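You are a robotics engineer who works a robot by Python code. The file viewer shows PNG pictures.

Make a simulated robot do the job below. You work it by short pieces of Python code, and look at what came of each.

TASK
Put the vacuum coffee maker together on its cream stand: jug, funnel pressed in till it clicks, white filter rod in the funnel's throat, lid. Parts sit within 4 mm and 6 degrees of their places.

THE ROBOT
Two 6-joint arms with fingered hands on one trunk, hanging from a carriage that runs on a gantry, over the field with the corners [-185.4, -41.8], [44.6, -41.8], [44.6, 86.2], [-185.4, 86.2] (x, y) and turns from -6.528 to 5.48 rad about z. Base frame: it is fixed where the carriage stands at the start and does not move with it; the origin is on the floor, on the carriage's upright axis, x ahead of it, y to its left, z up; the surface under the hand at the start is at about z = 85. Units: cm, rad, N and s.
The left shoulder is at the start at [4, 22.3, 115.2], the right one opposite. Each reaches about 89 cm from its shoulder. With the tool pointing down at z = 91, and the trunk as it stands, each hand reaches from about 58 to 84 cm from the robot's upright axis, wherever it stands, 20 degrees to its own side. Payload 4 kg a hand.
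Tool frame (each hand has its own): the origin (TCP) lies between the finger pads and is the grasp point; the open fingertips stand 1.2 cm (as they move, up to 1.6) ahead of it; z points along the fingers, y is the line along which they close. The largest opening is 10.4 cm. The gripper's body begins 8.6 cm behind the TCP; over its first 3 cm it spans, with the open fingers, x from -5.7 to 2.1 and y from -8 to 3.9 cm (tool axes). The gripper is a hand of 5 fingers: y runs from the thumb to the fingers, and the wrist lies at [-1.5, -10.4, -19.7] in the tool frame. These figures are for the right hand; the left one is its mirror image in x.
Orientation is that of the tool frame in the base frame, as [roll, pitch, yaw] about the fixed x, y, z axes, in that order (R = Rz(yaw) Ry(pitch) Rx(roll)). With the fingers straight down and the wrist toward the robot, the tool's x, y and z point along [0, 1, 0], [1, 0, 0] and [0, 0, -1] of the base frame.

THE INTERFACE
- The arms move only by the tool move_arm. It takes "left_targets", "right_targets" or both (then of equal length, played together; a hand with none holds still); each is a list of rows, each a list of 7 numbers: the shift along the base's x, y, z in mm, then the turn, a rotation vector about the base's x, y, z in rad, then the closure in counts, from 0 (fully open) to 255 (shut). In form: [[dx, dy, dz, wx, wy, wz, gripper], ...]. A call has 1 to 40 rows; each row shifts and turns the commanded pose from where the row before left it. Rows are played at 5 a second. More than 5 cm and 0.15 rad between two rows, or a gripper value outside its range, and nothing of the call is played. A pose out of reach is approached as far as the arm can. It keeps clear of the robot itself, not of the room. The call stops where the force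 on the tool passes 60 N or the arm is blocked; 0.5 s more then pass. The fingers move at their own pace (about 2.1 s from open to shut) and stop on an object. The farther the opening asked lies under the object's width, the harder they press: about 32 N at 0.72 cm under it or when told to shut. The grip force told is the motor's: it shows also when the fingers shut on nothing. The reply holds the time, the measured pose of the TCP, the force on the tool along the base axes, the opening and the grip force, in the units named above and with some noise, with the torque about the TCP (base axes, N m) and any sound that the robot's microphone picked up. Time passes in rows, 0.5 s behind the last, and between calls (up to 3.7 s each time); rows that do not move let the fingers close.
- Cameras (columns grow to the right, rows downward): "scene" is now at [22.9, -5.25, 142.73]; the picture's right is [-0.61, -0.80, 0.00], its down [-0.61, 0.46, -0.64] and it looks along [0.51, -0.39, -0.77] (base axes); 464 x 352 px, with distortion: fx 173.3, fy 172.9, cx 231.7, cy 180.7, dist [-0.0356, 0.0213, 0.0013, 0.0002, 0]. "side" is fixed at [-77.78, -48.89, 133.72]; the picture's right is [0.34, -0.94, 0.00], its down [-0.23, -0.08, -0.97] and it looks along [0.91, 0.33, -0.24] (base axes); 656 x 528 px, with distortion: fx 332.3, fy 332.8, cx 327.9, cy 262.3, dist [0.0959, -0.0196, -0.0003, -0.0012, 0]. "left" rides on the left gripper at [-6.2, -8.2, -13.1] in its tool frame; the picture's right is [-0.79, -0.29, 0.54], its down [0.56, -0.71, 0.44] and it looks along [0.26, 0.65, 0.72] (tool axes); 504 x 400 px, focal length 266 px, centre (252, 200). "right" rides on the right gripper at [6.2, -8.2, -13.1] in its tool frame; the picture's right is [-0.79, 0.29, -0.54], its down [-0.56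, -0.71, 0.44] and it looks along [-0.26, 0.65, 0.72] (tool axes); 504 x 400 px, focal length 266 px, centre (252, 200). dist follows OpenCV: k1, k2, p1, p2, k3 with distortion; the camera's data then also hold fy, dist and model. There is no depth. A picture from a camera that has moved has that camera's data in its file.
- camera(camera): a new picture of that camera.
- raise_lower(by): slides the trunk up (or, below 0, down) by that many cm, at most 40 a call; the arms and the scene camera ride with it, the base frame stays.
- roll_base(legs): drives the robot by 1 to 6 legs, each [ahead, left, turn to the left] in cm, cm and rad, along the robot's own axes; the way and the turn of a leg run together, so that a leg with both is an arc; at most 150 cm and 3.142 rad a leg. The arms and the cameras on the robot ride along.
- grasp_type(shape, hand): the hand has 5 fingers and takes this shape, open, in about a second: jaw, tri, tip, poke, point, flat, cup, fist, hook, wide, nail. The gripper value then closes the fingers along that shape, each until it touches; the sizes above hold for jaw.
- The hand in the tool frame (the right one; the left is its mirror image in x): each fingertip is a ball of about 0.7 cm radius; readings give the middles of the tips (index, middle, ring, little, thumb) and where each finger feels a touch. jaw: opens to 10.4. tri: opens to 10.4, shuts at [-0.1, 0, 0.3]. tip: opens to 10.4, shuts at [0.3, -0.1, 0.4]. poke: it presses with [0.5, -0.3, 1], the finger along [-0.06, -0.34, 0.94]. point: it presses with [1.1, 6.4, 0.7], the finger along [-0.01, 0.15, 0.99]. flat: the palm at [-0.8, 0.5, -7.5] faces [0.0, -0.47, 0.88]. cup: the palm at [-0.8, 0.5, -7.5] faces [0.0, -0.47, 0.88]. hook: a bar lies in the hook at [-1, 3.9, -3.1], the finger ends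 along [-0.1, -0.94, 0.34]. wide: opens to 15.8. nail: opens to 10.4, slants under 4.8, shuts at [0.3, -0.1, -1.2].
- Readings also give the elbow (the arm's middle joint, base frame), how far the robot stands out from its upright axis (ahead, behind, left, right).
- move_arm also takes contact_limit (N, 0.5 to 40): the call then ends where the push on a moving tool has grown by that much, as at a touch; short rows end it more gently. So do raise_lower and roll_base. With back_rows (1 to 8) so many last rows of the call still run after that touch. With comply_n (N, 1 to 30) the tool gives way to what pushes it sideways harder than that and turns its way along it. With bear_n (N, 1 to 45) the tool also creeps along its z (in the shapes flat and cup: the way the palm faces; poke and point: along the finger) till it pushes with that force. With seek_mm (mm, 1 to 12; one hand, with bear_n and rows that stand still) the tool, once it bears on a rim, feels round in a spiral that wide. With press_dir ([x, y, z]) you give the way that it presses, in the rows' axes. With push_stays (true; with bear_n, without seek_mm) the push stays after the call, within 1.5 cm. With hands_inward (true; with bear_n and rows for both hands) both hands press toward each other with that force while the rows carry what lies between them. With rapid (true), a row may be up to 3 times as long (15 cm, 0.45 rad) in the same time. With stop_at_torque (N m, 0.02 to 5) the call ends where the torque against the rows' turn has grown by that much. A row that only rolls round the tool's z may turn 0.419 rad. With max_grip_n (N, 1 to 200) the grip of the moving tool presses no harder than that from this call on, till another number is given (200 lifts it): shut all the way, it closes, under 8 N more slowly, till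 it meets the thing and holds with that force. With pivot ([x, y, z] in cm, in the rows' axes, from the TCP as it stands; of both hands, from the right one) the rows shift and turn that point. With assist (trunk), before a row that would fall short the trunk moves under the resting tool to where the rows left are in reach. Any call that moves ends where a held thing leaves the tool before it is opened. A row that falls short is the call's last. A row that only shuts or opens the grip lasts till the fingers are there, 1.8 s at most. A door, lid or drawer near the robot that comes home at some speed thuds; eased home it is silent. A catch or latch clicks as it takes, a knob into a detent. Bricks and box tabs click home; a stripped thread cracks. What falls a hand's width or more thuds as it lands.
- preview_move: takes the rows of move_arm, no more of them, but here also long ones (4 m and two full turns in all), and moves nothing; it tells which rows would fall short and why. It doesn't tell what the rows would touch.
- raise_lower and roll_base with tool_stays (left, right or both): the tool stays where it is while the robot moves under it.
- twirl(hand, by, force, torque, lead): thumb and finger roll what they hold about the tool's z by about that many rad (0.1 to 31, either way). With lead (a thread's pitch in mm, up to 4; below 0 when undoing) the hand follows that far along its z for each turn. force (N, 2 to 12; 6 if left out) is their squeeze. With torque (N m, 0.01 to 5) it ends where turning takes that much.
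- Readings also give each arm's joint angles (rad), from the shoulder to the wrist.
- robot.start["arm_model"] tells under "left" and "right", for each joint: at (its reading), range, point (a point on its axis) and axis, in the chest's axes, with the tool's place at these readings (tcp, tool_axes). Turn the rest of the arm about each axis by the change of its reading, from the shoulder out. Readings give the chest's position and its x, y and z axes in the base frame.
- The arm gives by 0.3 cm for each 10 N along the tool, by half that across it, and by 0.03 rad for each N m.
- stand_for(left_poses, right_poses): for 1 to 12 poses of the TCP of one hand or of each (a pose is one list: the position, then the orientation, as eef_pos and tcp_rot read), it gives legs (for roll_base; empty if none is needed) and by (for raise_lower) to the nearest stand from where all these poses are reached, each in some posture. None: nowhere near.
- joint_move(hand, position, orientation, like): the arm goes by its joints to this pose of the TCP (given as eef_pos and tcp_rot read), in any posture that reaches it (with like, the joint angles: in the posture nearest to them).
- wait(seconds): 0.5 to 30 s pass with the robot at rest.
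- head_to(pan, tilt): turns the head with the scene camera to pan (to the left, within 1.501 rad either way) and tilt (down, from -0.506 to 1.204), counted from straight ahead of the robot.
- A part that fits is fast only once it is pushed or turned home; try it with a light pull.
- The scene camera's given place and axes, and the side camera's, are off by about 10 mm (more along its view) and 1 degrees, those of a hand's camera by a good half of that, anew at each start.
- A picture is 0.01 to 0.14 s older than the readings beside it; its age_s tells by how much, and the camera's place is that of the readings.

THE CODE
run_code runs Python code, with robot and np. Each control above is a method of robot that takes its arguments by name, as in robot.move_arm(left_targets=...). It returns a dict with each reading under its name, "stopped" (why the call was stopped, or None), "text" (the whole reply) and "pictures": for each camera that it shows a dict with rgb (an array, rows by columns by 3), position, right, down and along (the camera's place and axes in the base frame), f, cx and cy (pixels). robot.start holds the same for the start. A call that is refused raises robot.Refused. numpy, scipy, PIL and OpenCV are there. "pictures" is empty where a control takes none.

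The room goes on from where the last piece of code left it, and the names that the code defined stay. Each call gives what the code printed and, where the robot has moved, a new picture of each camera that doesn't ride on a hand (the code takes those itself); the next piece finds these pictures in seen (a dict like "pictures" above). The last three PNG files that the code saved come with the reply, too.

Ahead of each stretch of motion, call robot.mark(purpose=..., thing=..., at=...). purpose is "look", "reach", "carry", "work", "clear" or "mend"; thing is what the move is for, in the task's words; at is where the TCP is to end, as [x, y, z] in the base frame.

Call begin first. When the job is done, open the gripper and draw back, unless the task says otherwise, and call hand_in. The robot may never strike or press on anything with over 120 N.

Request:
begin()

```text
The code runs in /workdir/runs/start0.
t: 0.0
left_eef_pos: [59.3, 42.41, 121.82]
left_tcp_rot: [-3.14, -0.001, 1.572]
left_wrist_force: [-0.5, 0.4, 0.1]
left_ft_torque: [-0.02, -0.01, 0.0]
left_opening: 10.34
left_grip_force: 0.1
left_shape: jaw
left_fingertips: [[-1.17, 5.82, 0.26], [1.05, 5.95, 0.44], [3.08, 5.87, -0.01], [5.44, 5.45, -1.81], [0.03, -5.86, 0.25]]
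left_joint angles: [-0.387, 2.536, 0.0, 1.194, -0.391, 0.873, 2.864]
left_elbow: [17.41, 41.73, 140.24]
right_eef_pos: [28.57, -34.74, 118.44]
right_tcp_rot: [3.141, -0.001, 1.571]
right_wrist_force: [0.0, -0.2, -0.3]
right_ft_torque: [0.0, 0.02, -0.02]
right_opening: 10.34
right_grip_force: 0.0
right_shape: jaw
right_fingertips: [[1.13, 5.79, 0.23], [-0.95, 5.91, 0.43], [-3.1, 5.9, 0.04], [-5.5, 5.44, -1.79], [0.04, -5.89, 0.17]]
right_joint angles: [0.89, 1.705, 0.0, 2.178, -1.323, 1.695, -2.534]
right_elbow: [2.19, -56.53, 120.77]
trunk travel left (down, up): [-40.5, 39.5]
robot x, y, heading: [-0.22, -0.15, 0.002]
stands out: [66.8, 9.4, 54.7, 63.7]
chest position: [0.05, 0.04, 115.18]
chest axes: [[1.0, 0.0, 0.0], [0.0, 1.0, 0.0], [0.0, 0.0, 1.0]]
head pan, tilt: [-0.651, 0.873]
at 0 s; pictures: scene, side
```

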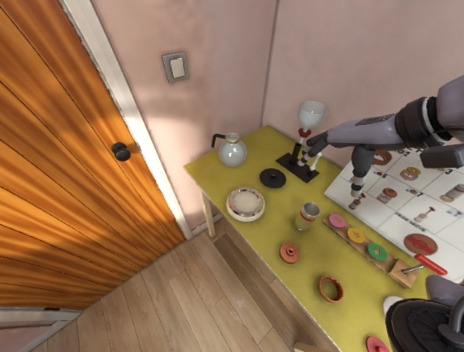

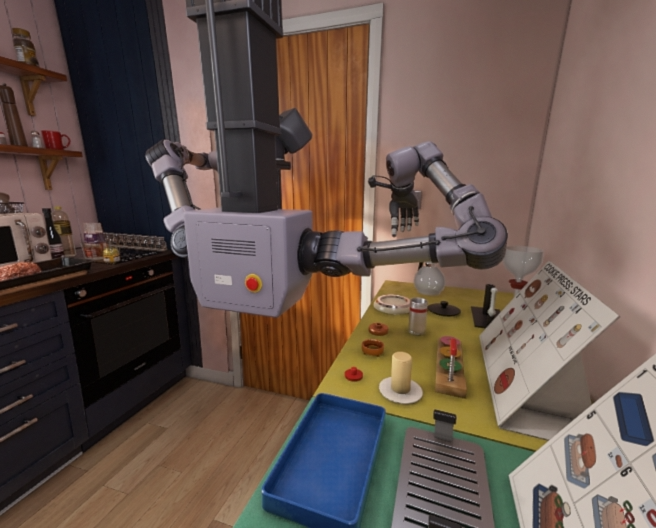

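```python
import cv2, json
from PIL import Image
print(robot.start.keys())
print({k:v for k,v in robot.start.items() if k not in ('pictures','text')})
def save(p,name,box=None,s=3):
    im=p['rgb']
    if box: im=im[box[1]:box[3],box[0]:box[2]]
    Image.fromarray(im).resize((int(im.shape[1]*s),int(im.shape[0]*s)),Image.BICUBIC).save(name)
P0={}
for c in ['scene','side','left','right']:
    r=robot.camera(camera=c)
    P0[c]=r['pictures'][c]
    print(c,{k:v for k,v in P0[c].items() if k!='rgb'})
save(P0['scene'],'a.png',(170,80,380,300),5)
save(P0['side'],'b.png',(340,220,580,420),5)
save(P0['right'],'c.png',None,2)
```

```text
dict_keys(['stopped', 'text', 't', 'left_eef_pos', 'left_tcp_rot', 'left_wrist_force', 'left_ft_torque', 'left_opening', 'left_grip_force', 'left_shape', 'left_fingertips', 'left_joint angles', 'left_elbow', 'right_eef_pos', 'right_tcp_rot', 'right_wrist_force', 'right_ft_torque', 'right_opening', 'right_grip_force', 'right_shape', 'right_fingertips', 'right_joint angles', 'right_elbow', 'trunk travel left (down, up)', 'robot x, y, heading', 'stands out', 'chest position', 'chest axes', 'head pan, tilt', 'pictures', 'arm_model'])
{'stopped': None, 't': 0.0, 'left_eef_pos': [59.3, 42.41, 121.82], 'left_tcp_rot': [-3.14, -0.001, 1.572], 'left_wrist_force': [-0.5, 0.4, 0.1], 'left_ft_torque': [-0.02, -0.01, 0.0], 'left_opening': 10.34, 'left_grip_force': 0.1, 'left_shape': 'jaw', 'left_fingertips': [[-1.17, 5.82, 0.26], [1.05, 5.95, 0.44], [3.08, 5.87, -0.01], [5.44, 5.45, -1.81], [0.03, -5.86, 0.25]], 'left_joint angles': [-0.387, 2.536, 0.0, 1.194, -0.391, 0.873, 2.864], 'left_elbow': [17.41, 41.73, 140.24], 'right_eef_pos': [28.57, -34.74, 118.44], 'right_tcp_rot': [3.141, -0.001, 1.571], 'right_wrist_force': [0.0, -0.2, -0.3], 'right_ft_torque':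 [0.0, 0.02, -0.02], 'right_opening': 10.34, 'right_grip_force': 0.0, 'right_shape': 'jaw', 'right_fingertips': [[1.13, 5.79, 0.23], [-0.95, 5.91, 0.43], [-3.1, 5.9, 0.04], [-5.5, 5.44, -1.79], [0.04, -5.89, 0.17]], 'right_joint angles': [0.89, 1.705, 0.0, 2.178, -1.323, 1.695, -2.534], 'right_elbow': [2.19, -56.53, 120.77], 'trunk travel left (down, up)': [-40.5, 39.5], 'robot x, y, heading': [-0.22, -0.15, 0.002], 'stands out': [66.8, 9.4, 54.7, 63.7], 'chest position': [0.05, 0.04, 115.18], 'chest axes': [[1.0, 0.0, 0.0], [0.0, 1.0, 0.0], [0.0, 0.0, 1.0]], 'head pan, tilt': [-0.651, 0.873], 'arm_model': {'left': {'at': [-0.38694, 2.53561, 0.0, 1.19346, -0.39078, 0.87214, 2.86391], 'range': [[-1.15192, 2.96706], [-0.40143, 2.56563], [0.0, 0.0], [0.03491, 2.51327], [-2.86234, 2.86234], [-2.00713, 2.00713], [-3.00197, 3.00197]], 'point': [[4.0, 15.24, 0.0], [4.0, 22.3, 0.0], [7.2, 28.18, 7.86], [17.48, 41.9, 25.05], [26.96, 45.58, 26.92], [48.81, 43.97, 26.47], [52.12, 43.97, 22.08]], 'axis': [[0.0, -1.0, 0.0], [0.926, 0.0, -0.3774], [0.0, 0.0, 0.0], [-0.215, 0.8219, -0.5274], [-0.9752, -0.2098, 0.0704], [-0.2189, 0.9617, -0.1651], [-0.6019, 0.0001, 0.7986]], 'slides': [False, False, False, False, False, False, False], 'tcp': [59.26, 42.46, 6.75], 'tool_axes': [[0.0001, 1.0, -0.0001], [1.0, -0.0001, 0.0001], [0.0001, -0.0001, -1.0]]}, 'right': {'at': [0.88959, 1.70449, 0.0, 2.17869, -1.32244, 1.69524, -2.53439], 'range': [[-1.15192, 2.96706], [-0.40143, 2.56563], [0.0, 0.0], [0.03491, 2.51327], [-2.86234, 2.86234], [-2.00713, 2.00713], [-3.00197, 3.00197]], 'point': [[4.0, -15.23, 0.0], [4.0, -22.3, 0.0], [2.93, -32.53, 0.87], [2.34, -56.4, 5.24], [8.87, -53.27, 12.62], [18.12, -36.24, 22.86], [21.43, -36.24, 18.47]], 'axis': [[0.0, -1.0, 0.0], [-0.6297, 0.0, -0.7768], [0.0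, 0.0, 0.0], [-0.7699, 0.1333, 0.6241], [0.5761, 0.566, 0.5897], [-0.4555, 0.8213, -0.3434], [0.602, 0.0, -0.7985]], 'slides': [False, False, False, False, False, False, False], 'tcp': [28.56, -34.74, 3.14], 'tool_axes': [[0.0002, 1.0, 0.0001], [1.0, -0.0002, 0.0002], [0.0002, 0.0001, -1.0]]}}}
scene {'position': array([ 22.9 ,  -5.25, 142.73]), 'right': array([-0.6059, -0.7955,  0.    ]), 'down': array([-0.6092,  0.464 , -0.6431]), 'along': array([ 0.5116, -0.3897, -0.7657]), 'f': 173.3, 'cx': 231.7, 'cy': 180.7, 'fy': 172.9, 'dist': array([-0.0356,  0.0213,  0.0013,  0.0002,  0.    ]), 'model': 'radial', 'age_s': 0.047}
side {'position': array([-77.78, -48.89, 133.72]), 'right': array([ 0.3373, -0.9414,  0.    ]), 'down': array([-0.2299, -0.0824, -0.9697]), 'along': array([ 0.9129,  0.3271, -0.2442]), 'f': 332.3, 'cx': 327.9, 'cy': 262.3, 'fy': 332.8, 'dist': array([ 0.0959, -0.0196, -0.0003, -0.0012,  0.    ]), 'model': 'radial', 'age_s': 0.115}
left {'position': array([ 51.  ,  36.3 , 134.98]), 'right': array([-0.2879, -0.7896, -0.542 ]), 'down': array([-0.7061,  0.5574, -0.4368]), 'along': array([ 0.6468,  0.2569, -0.7179]), 'f': 265.6, 'cx': 252.0, 'cy': 200.0, 'age_s': 0.037}
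right {'position': array([ 20.31, -28.56, 131.48]), 'right': array([ 0.2886, -0.7891,  0.5423]), 'down': array([-0.7063, -0.5579, -0.4357]), 'along': array([ 0.6463, -0.2573, -0.7184]), 'f': 265.6, 'cx': 252.0, 'cy': 200.0, 'age_s': 0.046}
at 0 s; pictures: a.png, b.png, c.png
```

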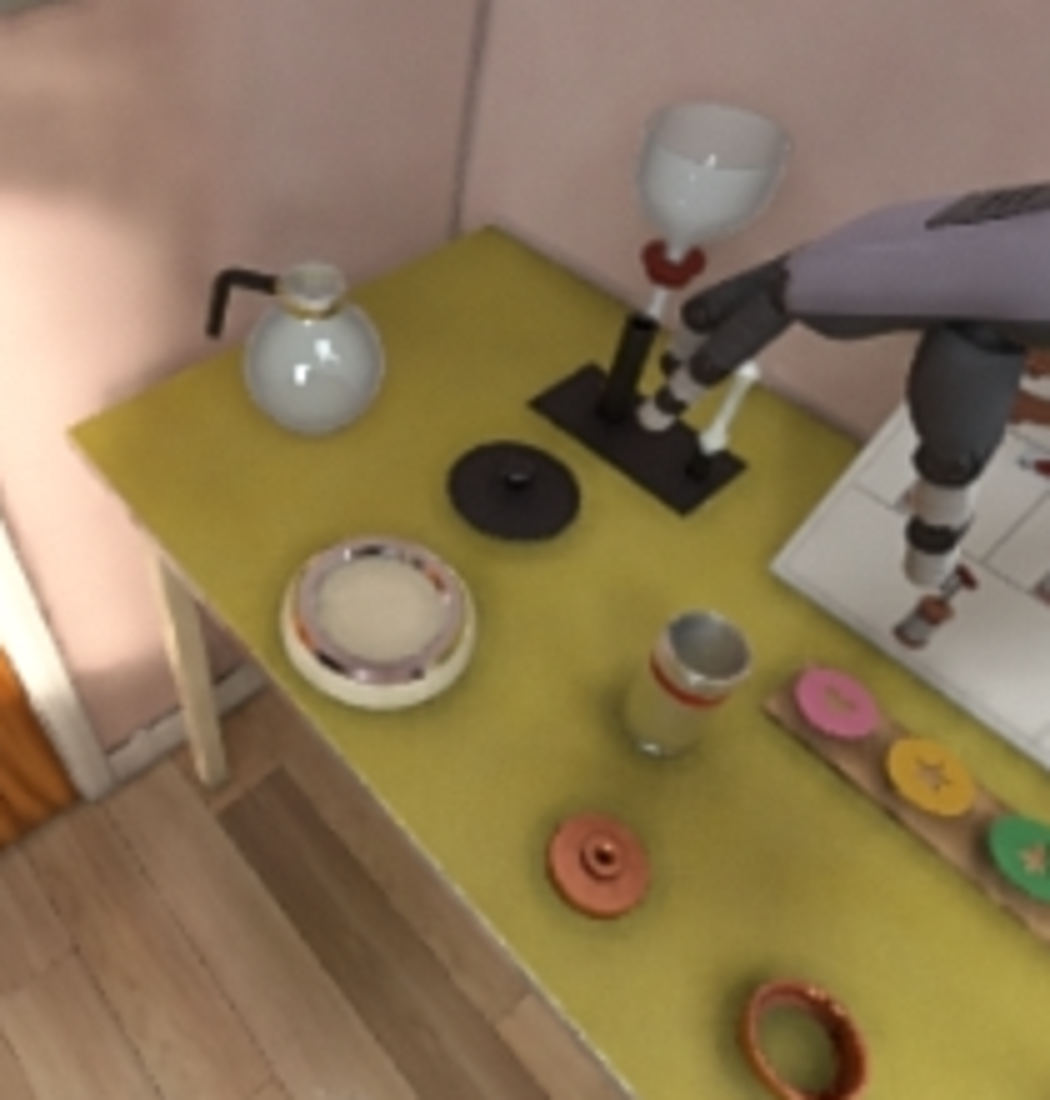

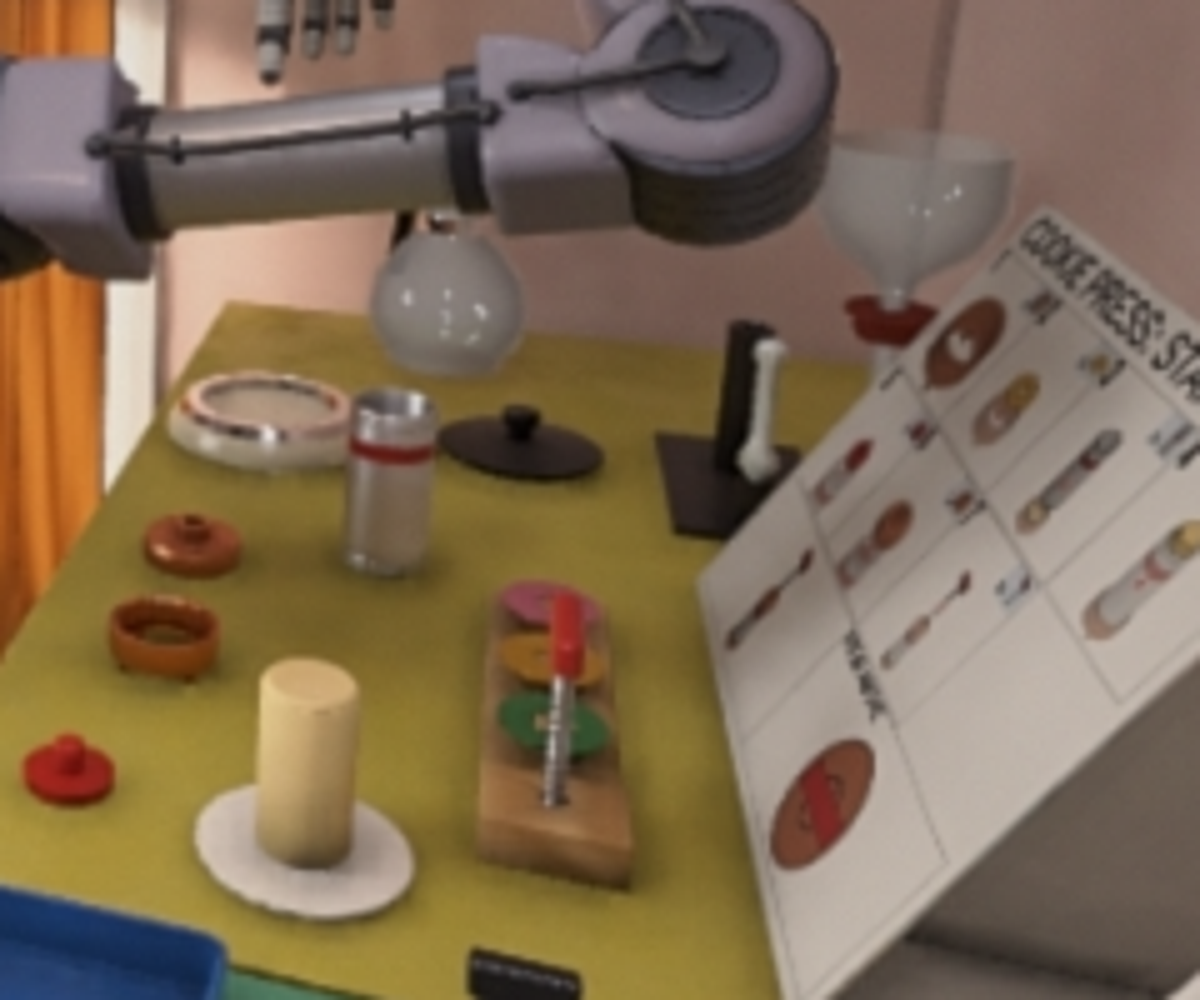

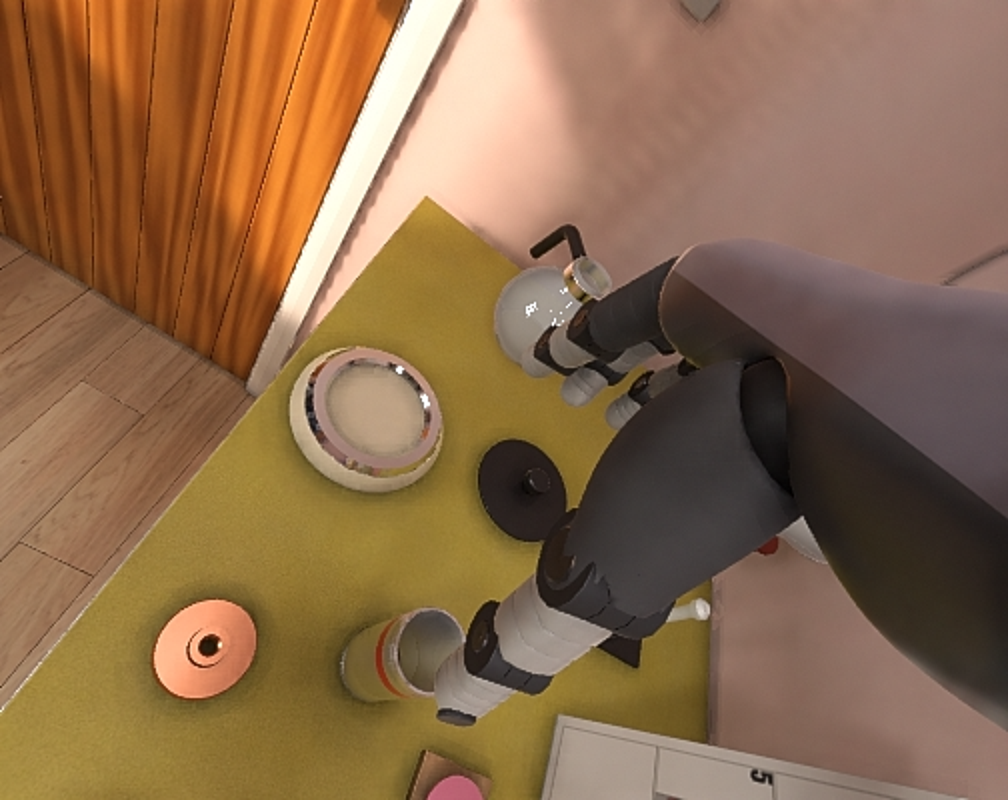

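```python
from scipy.spatial.transform import Rotation as Rot
def ray(p,u,v):
    f=p['f']; fy=p.get('fy',f)
    K=np.array([[f,0,p['cx']],[0,fy,p['cy']],[0,0,1.]])
    d=np.array(p.get('dist',np.zeros(5)),float)
    x,y=cv2.undistortPoints(np.array([[[u,v]]],float),K,d)[0,0]
    r=x*np.array(p['right'])+y*np.array(p['down'])+np.array(p['along'])
    return np.array(p['position'],float),r/np.linalg.norm(r)
def proj(p,X):
    X=np.atleast_2d(np.array(X,float))-np.array(p['position'])
    c=np.stack([X@np.array(p['right']),X@np.array(p['down']),X@np.array(p['along'])],1)
    f=p['f']; fy=p.get('fy',f)
    K=np.array([[f,0,p['cx']],[0,fy,p['cy']],[0,0,1.]])
    d=np.array(p.get('dist',np.zeros(5)),float)
    return cv2.projectPoints(c,np.zeros(3),np.zeros(3),K,d)[0][:,0]
def onz(p,u,v,z):
    o,r=ray(p,u,v); return o+r*(z-o[2])/r[2]
def tri(*obs):
    A=np.zeros((3,3));b=np.zeros(3);rs=[]
    for p,u,v in obs:
        o,r=ray(p,u,v);M=np.eye(3)-np.outer(r,r);A+=M;b+=M@o;rs.append((o,M))
    X=np.linalg.solve(A,b)
    return X.round(2),[round(float(np.linalg.norm(M@(X-o))),2) for o,M in rs]
np.set_printoptions(suppress=True,precision=2,linewidth=150)
S=lambda u,v:(P0['scene'],170+u/5-.4,80+v/5-.4)
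D=lambda u,v:(P0['side'],340+u/5-.4,220+v/5-.4)
Rr=lambda u,v:(P0['right'],u/2-.25,v/2-.25)
print('corner',tri(S(70,432),D(227,302),Rr(427,197)))
print('lid knob',tri(S(517,478),D(521,412),Rr(537,481)))
print('stand ring',tri(S(379,607),D(267,402),Rr(375,411)))
print('jug ball',tri(S(314,365),D(447,302),Rr(545,318)))
print('jug mouth',tri(S(312,282),Rr(590,276)))
print('rod top',tri(S(749,372),D(768,348),Rr(700,609)))
print('rod bulge',tri(S(712,442),D(758,462)))
print('post top',tri(S(643,320),D(748,325)))
print('gasket',tri(S(673,262),D(890,315)))
print('funnel top',tri(S(716,138),D(912,148)))
print('barrel top',tri(S(706,648),D(393,402),Rr(432,650)))
print('red thing',tri(S(604,855),D(194,520),Rr(210,645)))
for uv in [(529,405),(590,365),(746,465),(685,514)]: print('rack',onz(*S(*uv),85.8))
for uv in [(70,432),(490,226),(635,1097),(860,440)]: print('table',onz(*S(*uv),85))
save(P0['left'],'c.png',None,2)
save(P0['scene'],'a.png',(265,90,345,190),10)
save(P0['side'],'b.png',(455,235,555,335),10)
```

```text
corner (array([ 83.94, -22.49,  84.31]), [0.59, 0.91, 1.33])
lid knob (array([ 52.11, -50.23,  87.44]), [0.74, 0.43, 1.14])
stand ring (array([ 49.07, -31.75,  86.88]), [0.13, 0.73, 0.81])
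jug ball (array([ 72.39, -43.46,  89.72]), [0.63, 0.41, 1.01])
jug mouth (array([ 73.44, -44.03,  98.13]), [0.6, 0.6])
rod top (array([ 43.26, -65.04,  97.42]), [0.41, 0.51, 0.92])
rod bulge (array([ 43.49, -64.97,  88.8 ]), [0.02, 0.02])
post top (array([ 53.45, -64.7 ,  95.73]), [0.22, 0.22])
gasket (array([ 57.27, -73.9 ,  96.14]), [0.07, 0.07])
funnel top (array([ 57.38, -73.7 , 108.37]), [0.23, 0.23])
barrel top (array([ 30.13, -42.57,  95.07]), [0.2, 0.77, 0.96])
red thing (array([ 26.  , -30.75,  86.53]), [0.3, 0.96, 0.68])
rack [ 58.3  -58.42  85.8 ]
rack [ 58.65 -67.59  85.8 ]
rack [ 41.   -68.34  85.8 ]
rack [ 40.77 -59.16  85.8 ]
table [ 82.38 -22.13  85.  ]
table [ 83.44 -78.53  85.  ]
table [ 16.25 -22.9   85.  ]
table [ 36.61 -80.68  85.  ]
at 0 s; pictures: c.png, a.png, b.png
```

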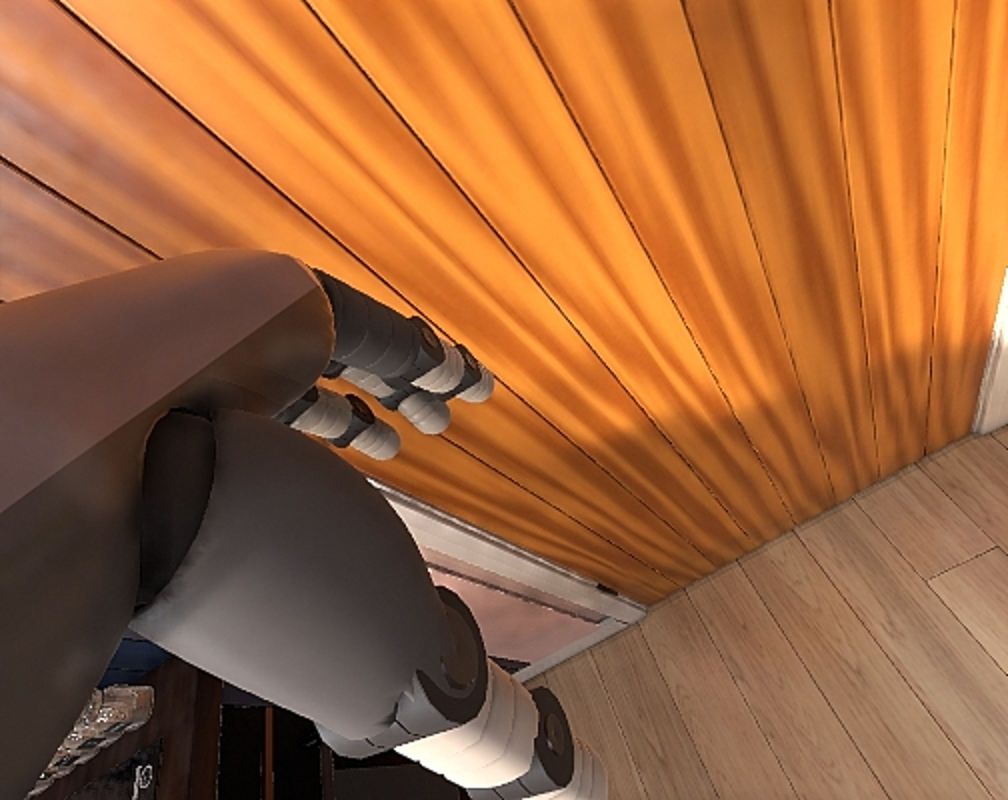

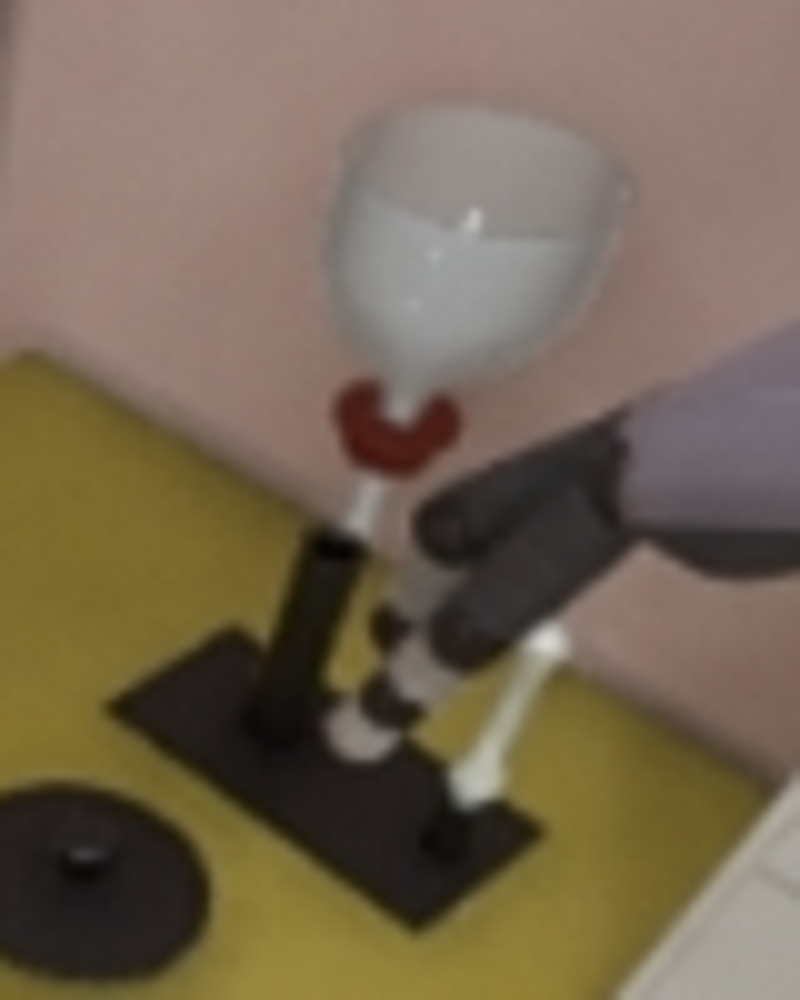

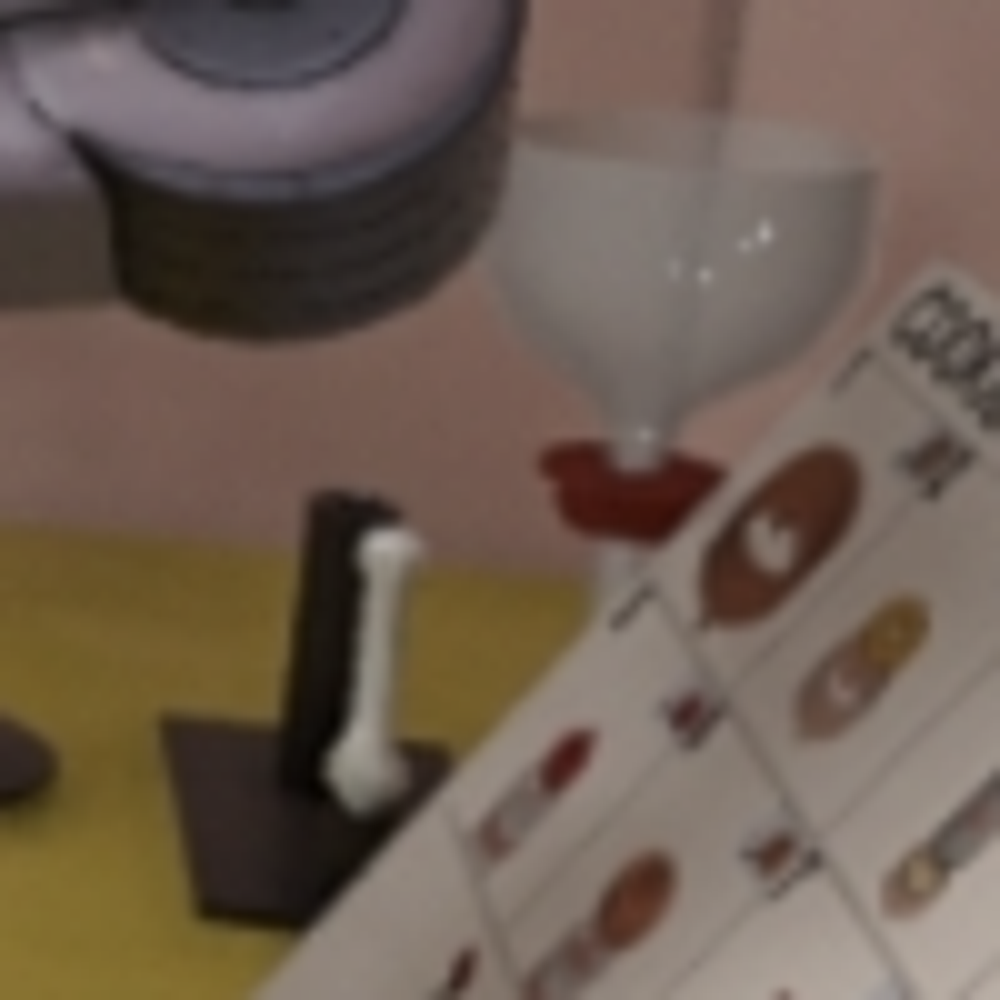

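```python
def avg(c,n=8):
    ps=[robot.camera(camera=c)['pictures'][c] for i in range(n)]
    p=dict(ps[-1]); p['rgb']=np.mean([q['rgb'].astype(float) for q in ps],0).round().astype(np.uint8)
    return p
def save(p,name,box=None,s=3,gain=1.,gamma=1.,pts=None):
    im=p['rgb']
    x0=y0=0
    if box: im=im[box[1]:box[3],box[0]:box[2]]; x0,y0=box[:2]
    im=(np.clip((im/255.*gain),0,1)**gamma*255).astype(np.uint8)
    im=np.array(Image.fromarray(im).resize((int(im.shape[1]*s),int(im.shape[0]*s)),Image.LANCZOS))
    if pts is not None:
        for u,v in proj(p,pts):
            cv2.circle(im,(int(round((u-x0+.5)*s-.5)),int(round((v-y0+.5)*s-.5))),1,(0,255,255),-1)
    Image.fromarray(im).save(name)
A0={c:avg(c) for c in ['scene','side','right']}
r=robot.camera(camera='scene'); print(r['text'])
save(A0['scene'],'a.png',(265,90,345,190),10,1.3,.7,pts=[[57.3,-73.8,z] for z in range(85,110,1)])
save(A0['side'],'b.png',(455,235,555,335),10,1.3,.8)
save(A0['right'],'c.png',(280,230,440,350),6,1.1,.8,pts=[[57.3,-73.8,z] for z in range(85,110,1)])
```

```text
taken
at 0 s; pictures: a.png, b.png, c.png
```

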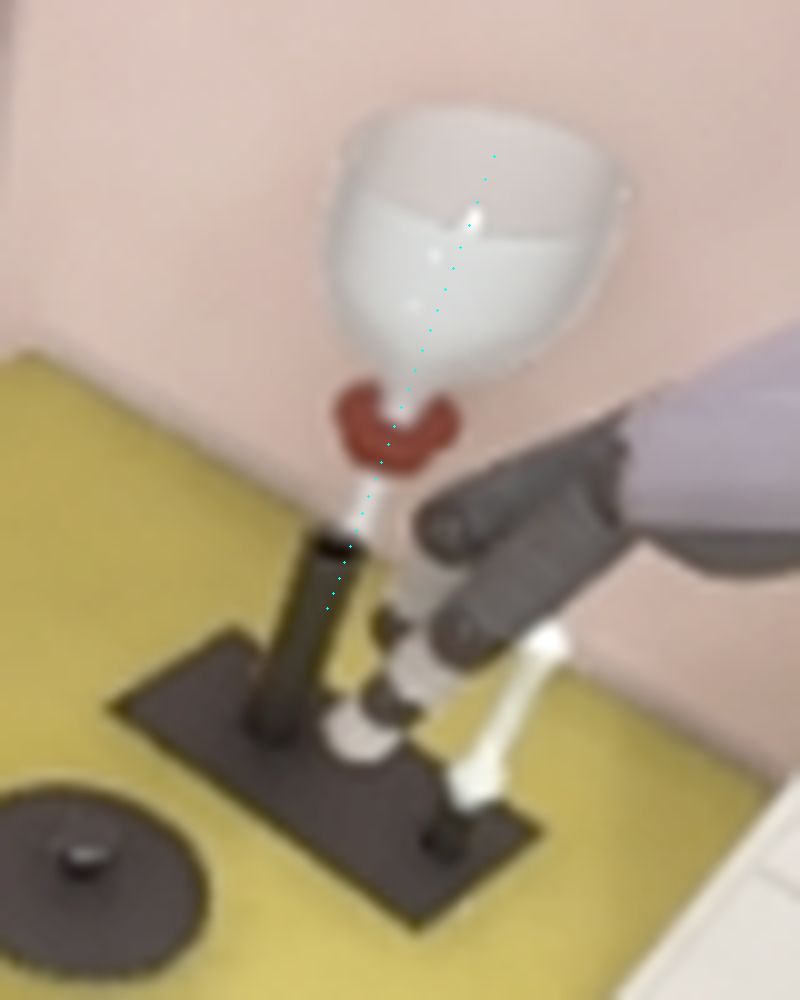

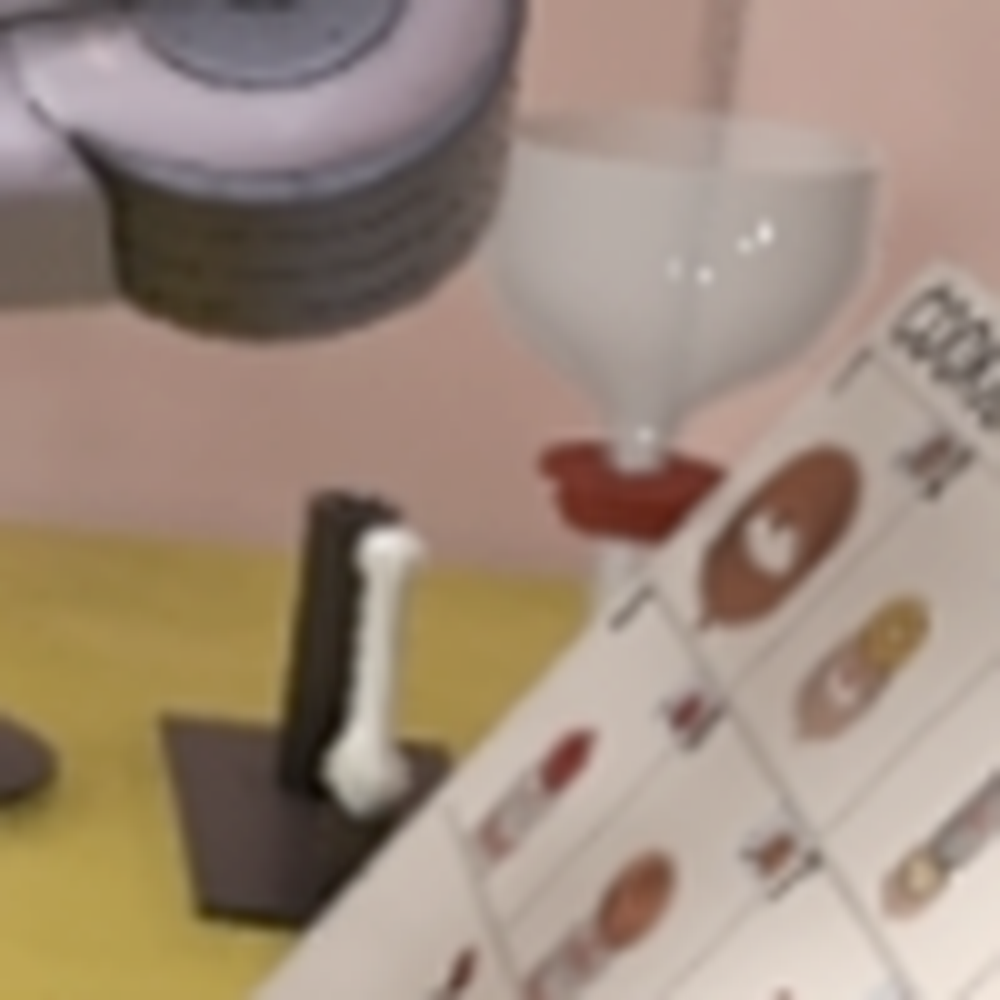

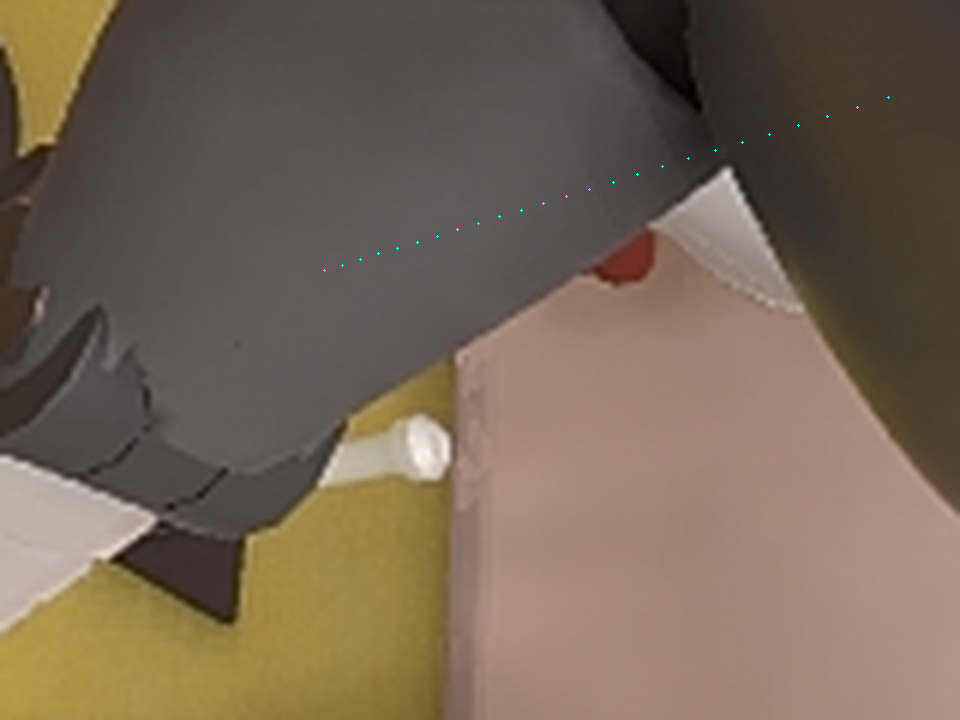

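```python
from scipy.optimize import least_squares
AM=robot.start['arm_model']
def fk(q,hand='right',full=False):
    m=AM[hand]; R=np.eye(3); t=np.zeros(3); pts=[]
    for i in range(7):
        p=np.array(m['point'][i]); a=np.array(m['axis'][i],float)
        pts.append(R@p+t)
        if i==2: continue
        a/=np.linalg.norm(a)
        Ri=Rot.from_rotvec(a*(q[i]-m['at'][i])).as_matrix()
        t=t+R@(p-Ri@p); R=R@Ri
    P=R@np.array(m['tcp'])+t; Rt=R@np.array(m['tool_axes']).T
    return (P,Rt,np.array(pts)) if full else (P,Rt)
def Rz(a): return Rot.from_rotvec([0,0,a]).as_matrix()
def Rx(a): return Rot.from_rotvec([a,0,0]).as_matrix()
def Ry(a): return Rot.from_rotvec([0,a,0]).as_matrix()
RD=np.array([[0,1,0],[1,0,0],[0,0,-1.]]).T
idx=[0,1,3,4,5,6]
def ik(P,R,base,q0,hand='right'):
    # base=(x,y,z,heading)
    Rb=Rz(base[3]); Pc=Rb.T@(np.array(P)-np.array(base[:3])); Rc=Rb.T@R
    rg=np.array(AM[hand]['range'])[idx]
    def f(x):
        q=np.zeros(7);q[idx]=x
        p,r=fk(q,hand)
        return np.r_[p-Pc,20*Rot.from_matrix(r@Rc.T).as_rotvec()]
    s=least_squares(f,np.clip(np.array(q0)[idx],rg[:,0]+1e-3,rg[:,1]-1e-3),bounds=(rg[:,0],rg[:,1]),max_nfev=60)
    q=np.zeros(7);q[idx]=s.x
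    pts=fk(q,hand,True)[2]@Rb.T+np.array(base[:3])
    return q,np.linalg.norm(s.fun),pts
print(fk(AM['right']['at']))
def vline(a,b):
    (o1,r1),(o2,r2)=ray(*a),ray(*b)
    s=np.linalg.solve(np.array([r1[:2],-r2[:2]]).T,(o2-o1)[:2]); return (o1+s[0]*r1)[:2]
print('wall corner',vline(S(457,215),D(938,200)),vline(S(485,10),D(948,20)))
save(A0['scene'],'a.png',(290,80,464,220),6,1.2,.7)
save(A0['side'],'b.png',(350,130,470,250),8,1.2,.7)
save(A0['side'],'c.png',None,2,1.2,.8)
```

```text
(array([ 28.56, -34.74,   3.14]), array([[ 0.,  1.,  0.],
       [ 1., -0.,  0.],
       [ 0.,  0., -1.]]))
wall corner [ 92.87 -82.88] [ 91.57 -81.26]
at 0 s; pictures: a.png, b.png, c.png
```

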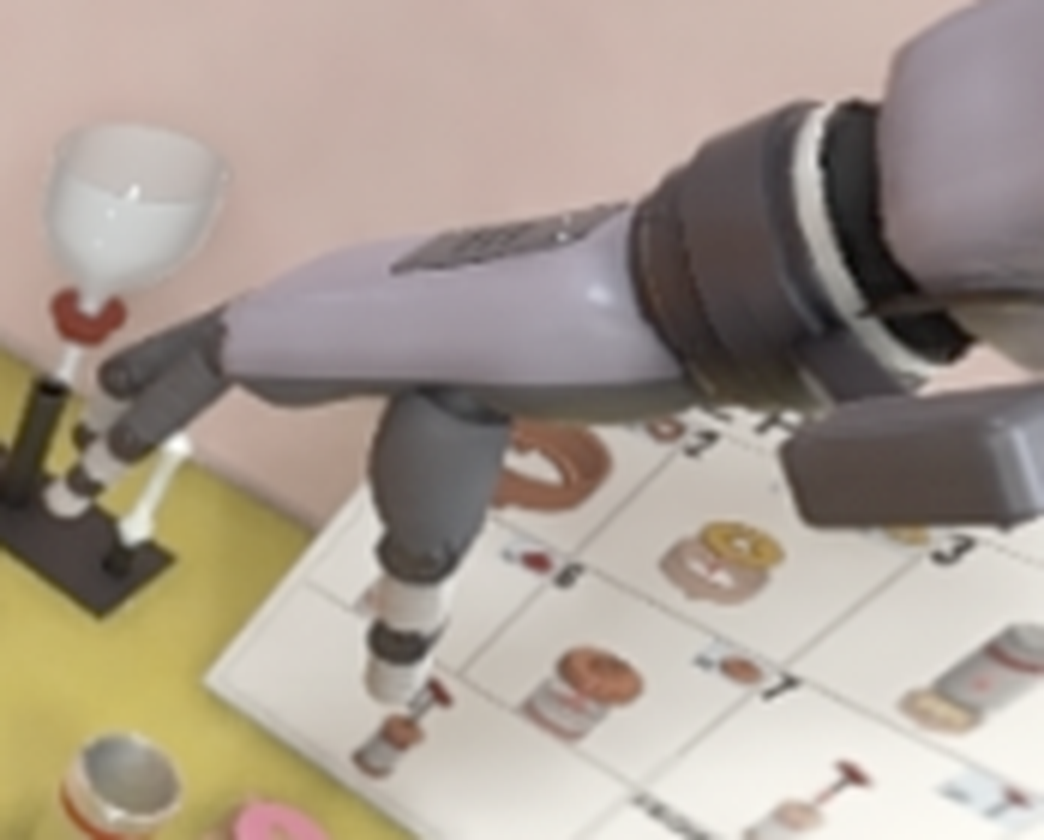

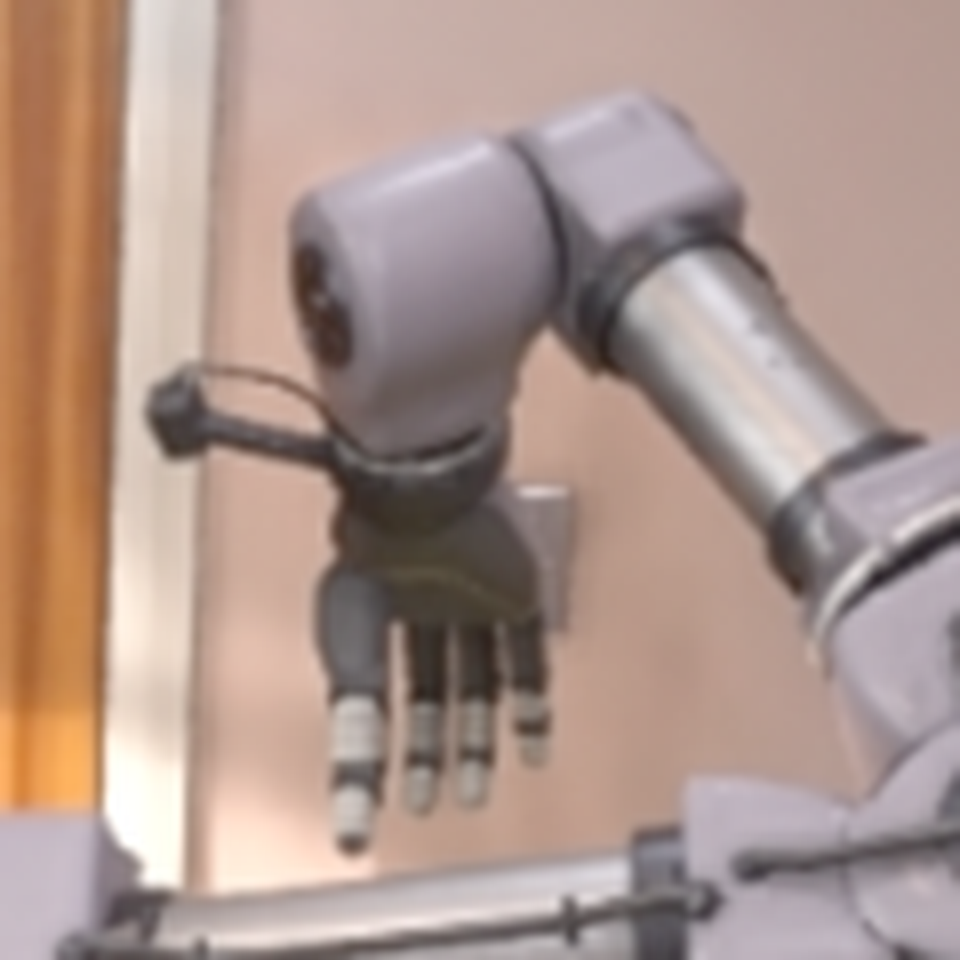

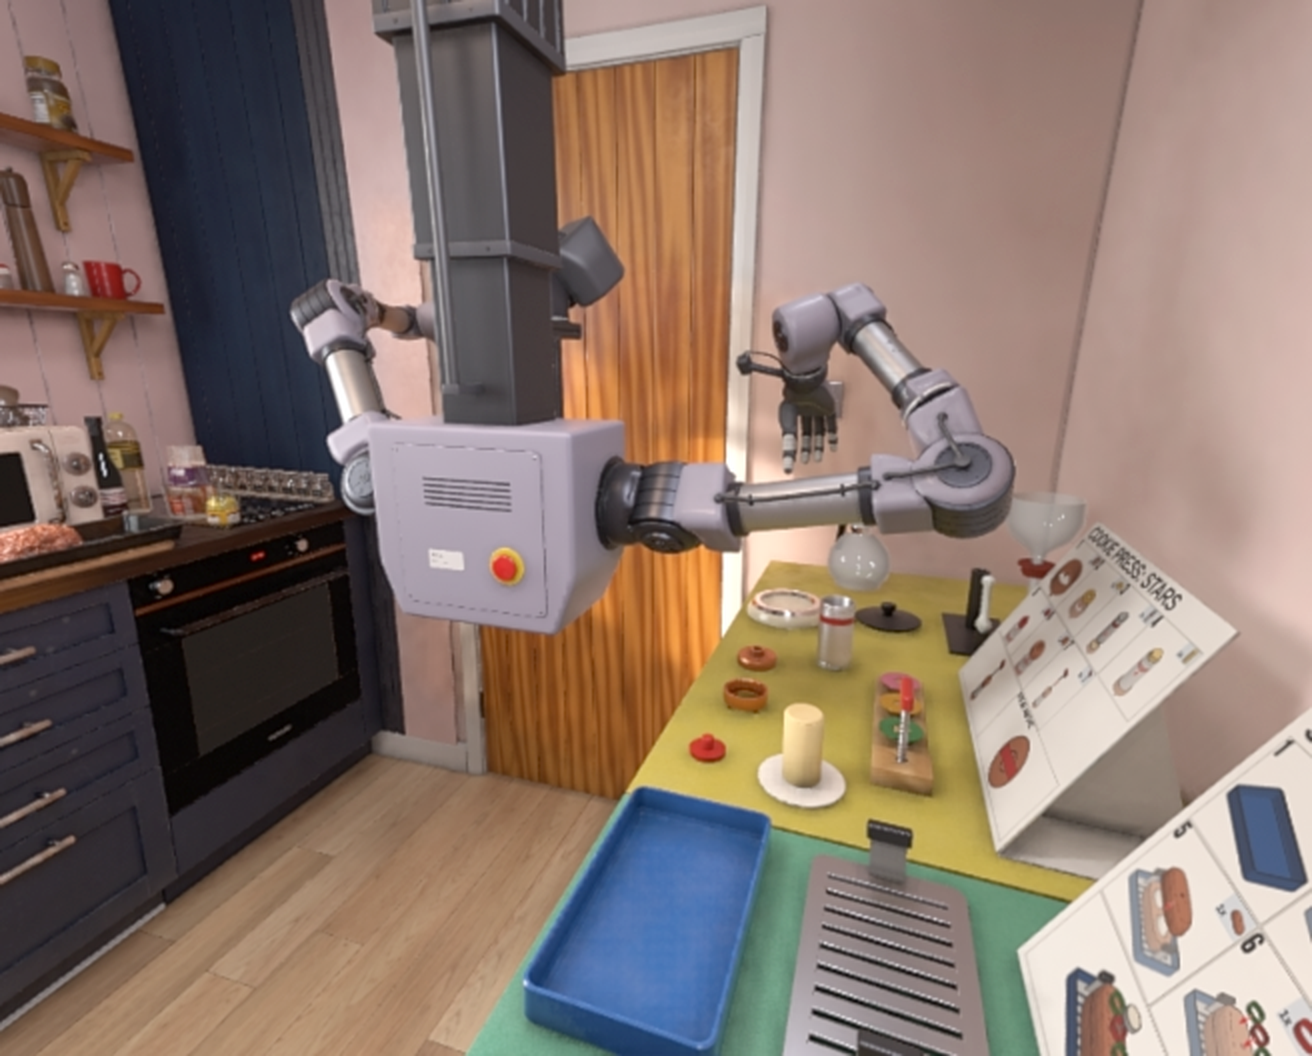

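```python
print('handle',tri(S(228,278),Rr(571,232)),tri(S(213,332),Rr(534,252)))
def tool2base(r,hand,p):
    return np.array(r[hand+'_eef_pos'])+np.array(p)@Rot.from_euler('xyz',r[hand+'_tcp_rot']).as_matrix().T
tips=tool2base(robot.start,'right',robot.start['right_fingertips'])
print('scene',(proj(P0['scene'],tips)-[290,80]+.5)*6)
print('side',(proj(P0['side'],tips)-[350,130]+.5)*8)
print('right',(proj(P0['right'],tips)+.5)*2)
dg=np.radians
def poses(hand):
    return [('jug',[72.5,-43.5,96.5],Rz(dg(-35))@RD),('jugup',[70,-43,110],Rz(dg(-35))@RD),
     ('stand',[49,-31.7,98],Rz(dg(-40))@RD),('fun',[57.3,-73.8,106.5],Rz(dg(-22))@RD),('funup',[57.3,-73.8,124],Rz(dg(-22))@RD),
     ('above',[49,-31.7,124],Rz(dg(-40))@RD),('in',[49,-31.7,109],Rz(dg(-40))@RD),('rod',[43.3,-65,96.5],Rz(dg(-60))@RD),('lid',[52,-50,87],Rz(dg(-50))@RD)]
def evals(base,hand='left',verbose=False):
    q=AM[hand]['at']; rg=np.array(AM[hand]['range'])[idx]; worst=9
    for n,P,R in poses(hand):
        q,e,pts=ik(P,R,base,q,hand)
        m=np.min(np.minimum(q[idx]-rg[:,0],rg[:,1]-q[idx])); m=min(m,abs(q[5])-.15,q[3]-.35)
        if e>.2: m=-e
        worst=min(worst,m)
        if verbose: print(n,q,round(e,2),'elbow',pts[3],'wrist',pts[5])
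    return worst
res=[]
for bx in [0,8,16]:
  for by in [-16,-8,0,8]:
    for bz in [115,125]:
      for h in [-.8,-1.05,-1.3]:
        res.append((round(evals((bx,by,bz,h)),2),bx,by,bz,h))
res.sort(reverse=True); print(res[:20])
evals(res[0][1:],verbose=True)
```

```text
handle (array([ 80.92, -40.16,  96.35]), [0.88, 0.88]) (array([ 82.32, -38.71,  89.81]), [0.78, 0.78])
scene [[105.25 481.17]
 [136.66 459.38]
 [176.62 427.49]
 [247.06 368.2 ]
 [456.48 682.89]]
side [[390.31 773.42]
 [441.61 780.08]
 [495.89 772.94]
 [559.17 731.68]
 [374.45 814.53]]
right [[527.54 365.59]
 [566.97 396.79]
 [614.5  423.17]
 [693.28 447.42]
 [436.06 717.47]]
[(np.float64(-13.14), 8, -16, 125, -1.3), (np.float64(-16.51), 16, -16, 125, -1.3), (np.float64(-18.14), 0, -8, 115, -1.3), (np.float64(-18.19), 0, -8, 125, -1.3), (np.float64(-19.35), 0, 0, 125, -1.3), (np.float64(-19.7), 0, -16, 125, -1.3), (np.float64(-20.33), 0, -16, 125, -1.05), (np.float64(-20.54), 16, -8, 125, -1.3), (np.float64(-20.61), 8, -8, 115, -1.3), (np.float64(-20.7), 8, -8, 125, -1.3), (np.float64(-20.97), 0, 0, 115, -1.3), (np.float64(-21.11), 0, -16, 115, -1.3), (np.float64(-21.34), 16, -8, 115, -1.3), (np.float64(-21.52), 8, 0, 125, -1.3), (np.float64(-21.77), 0, -16, 115, -1.05), (np.float64(-22.24), 8, -16, 125, -1.05), (np.float64(-23.03), 8, 0, 115, -1.3), (np.float64(-23.6), 8, -16, 115, -1.05), (np.float64(-23.98), 8, -16, 115, -1.3), (np.float64(-24.27), 16, 0, 125, -1.3)]
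jug [-0.71  1.82  0.    1.31 -0.77  0.45  3.  ] 10.02 elbow [ 64.8  -12.45 129.35] wrist [ 77.05 -36.79 114.07]
jugup [-0.34  1.9   0.    1.24 -0.91  0.98  3.  ] 13.08 elbow [ 63.67 -11.48 134.55] wrist [ 78.1  -38.85 130.71]
stand [-1.15  1.16  0.    2.51 -0.59 -1.17  1.96] 10.13 elbow [ 57.83   5.58 116.58] wrist [ 43.18 -20.17 106.41]
fun [-0.76  2.57  0.    1.82  0.57 -0.37  2.76] 10.87 elbow [ 54.54 -30.19 143.78] wrist [ 55.95 -54.68 123.25]
funup [-0.43  2.57  0.    1.92  0.87 -0.4   2.43] 13.14 elbow [ 52.57 -23.11 149.98] wrist [ 55.32 -52.08 136.4 ]
above [ 0.57  2.57  0.    2.51  2.2  -1.14  1.22] 5.22 elbow [ 45.13   3.7  150.92] wrist [ 45.77 -28.33 148.33]
in [ 0.3   1.56  0.    2.51  1.57 -1.81  1.5 ] 11.28 elbow [ 64.51  -7.55 125.63] wrist [ 52.24 -36.37 133.33]
rod [ 0.49 -0.3   0.    1.82 -0.45 -1.66  0.12] 0.0 elbow [ 25.72 -34.1   97.4 ] wrist [ 39.38 -55.2  116.22]
lid [ 0.02  0.1   0.    2.14 -0.17 -1.57  0.4 ] 0.0 elbow [ 34.76 -16.41  90.8 ] wrist [ 46.44 -41.03 106.72]
at 0 s; pictures: none, as the robot has not moved
```

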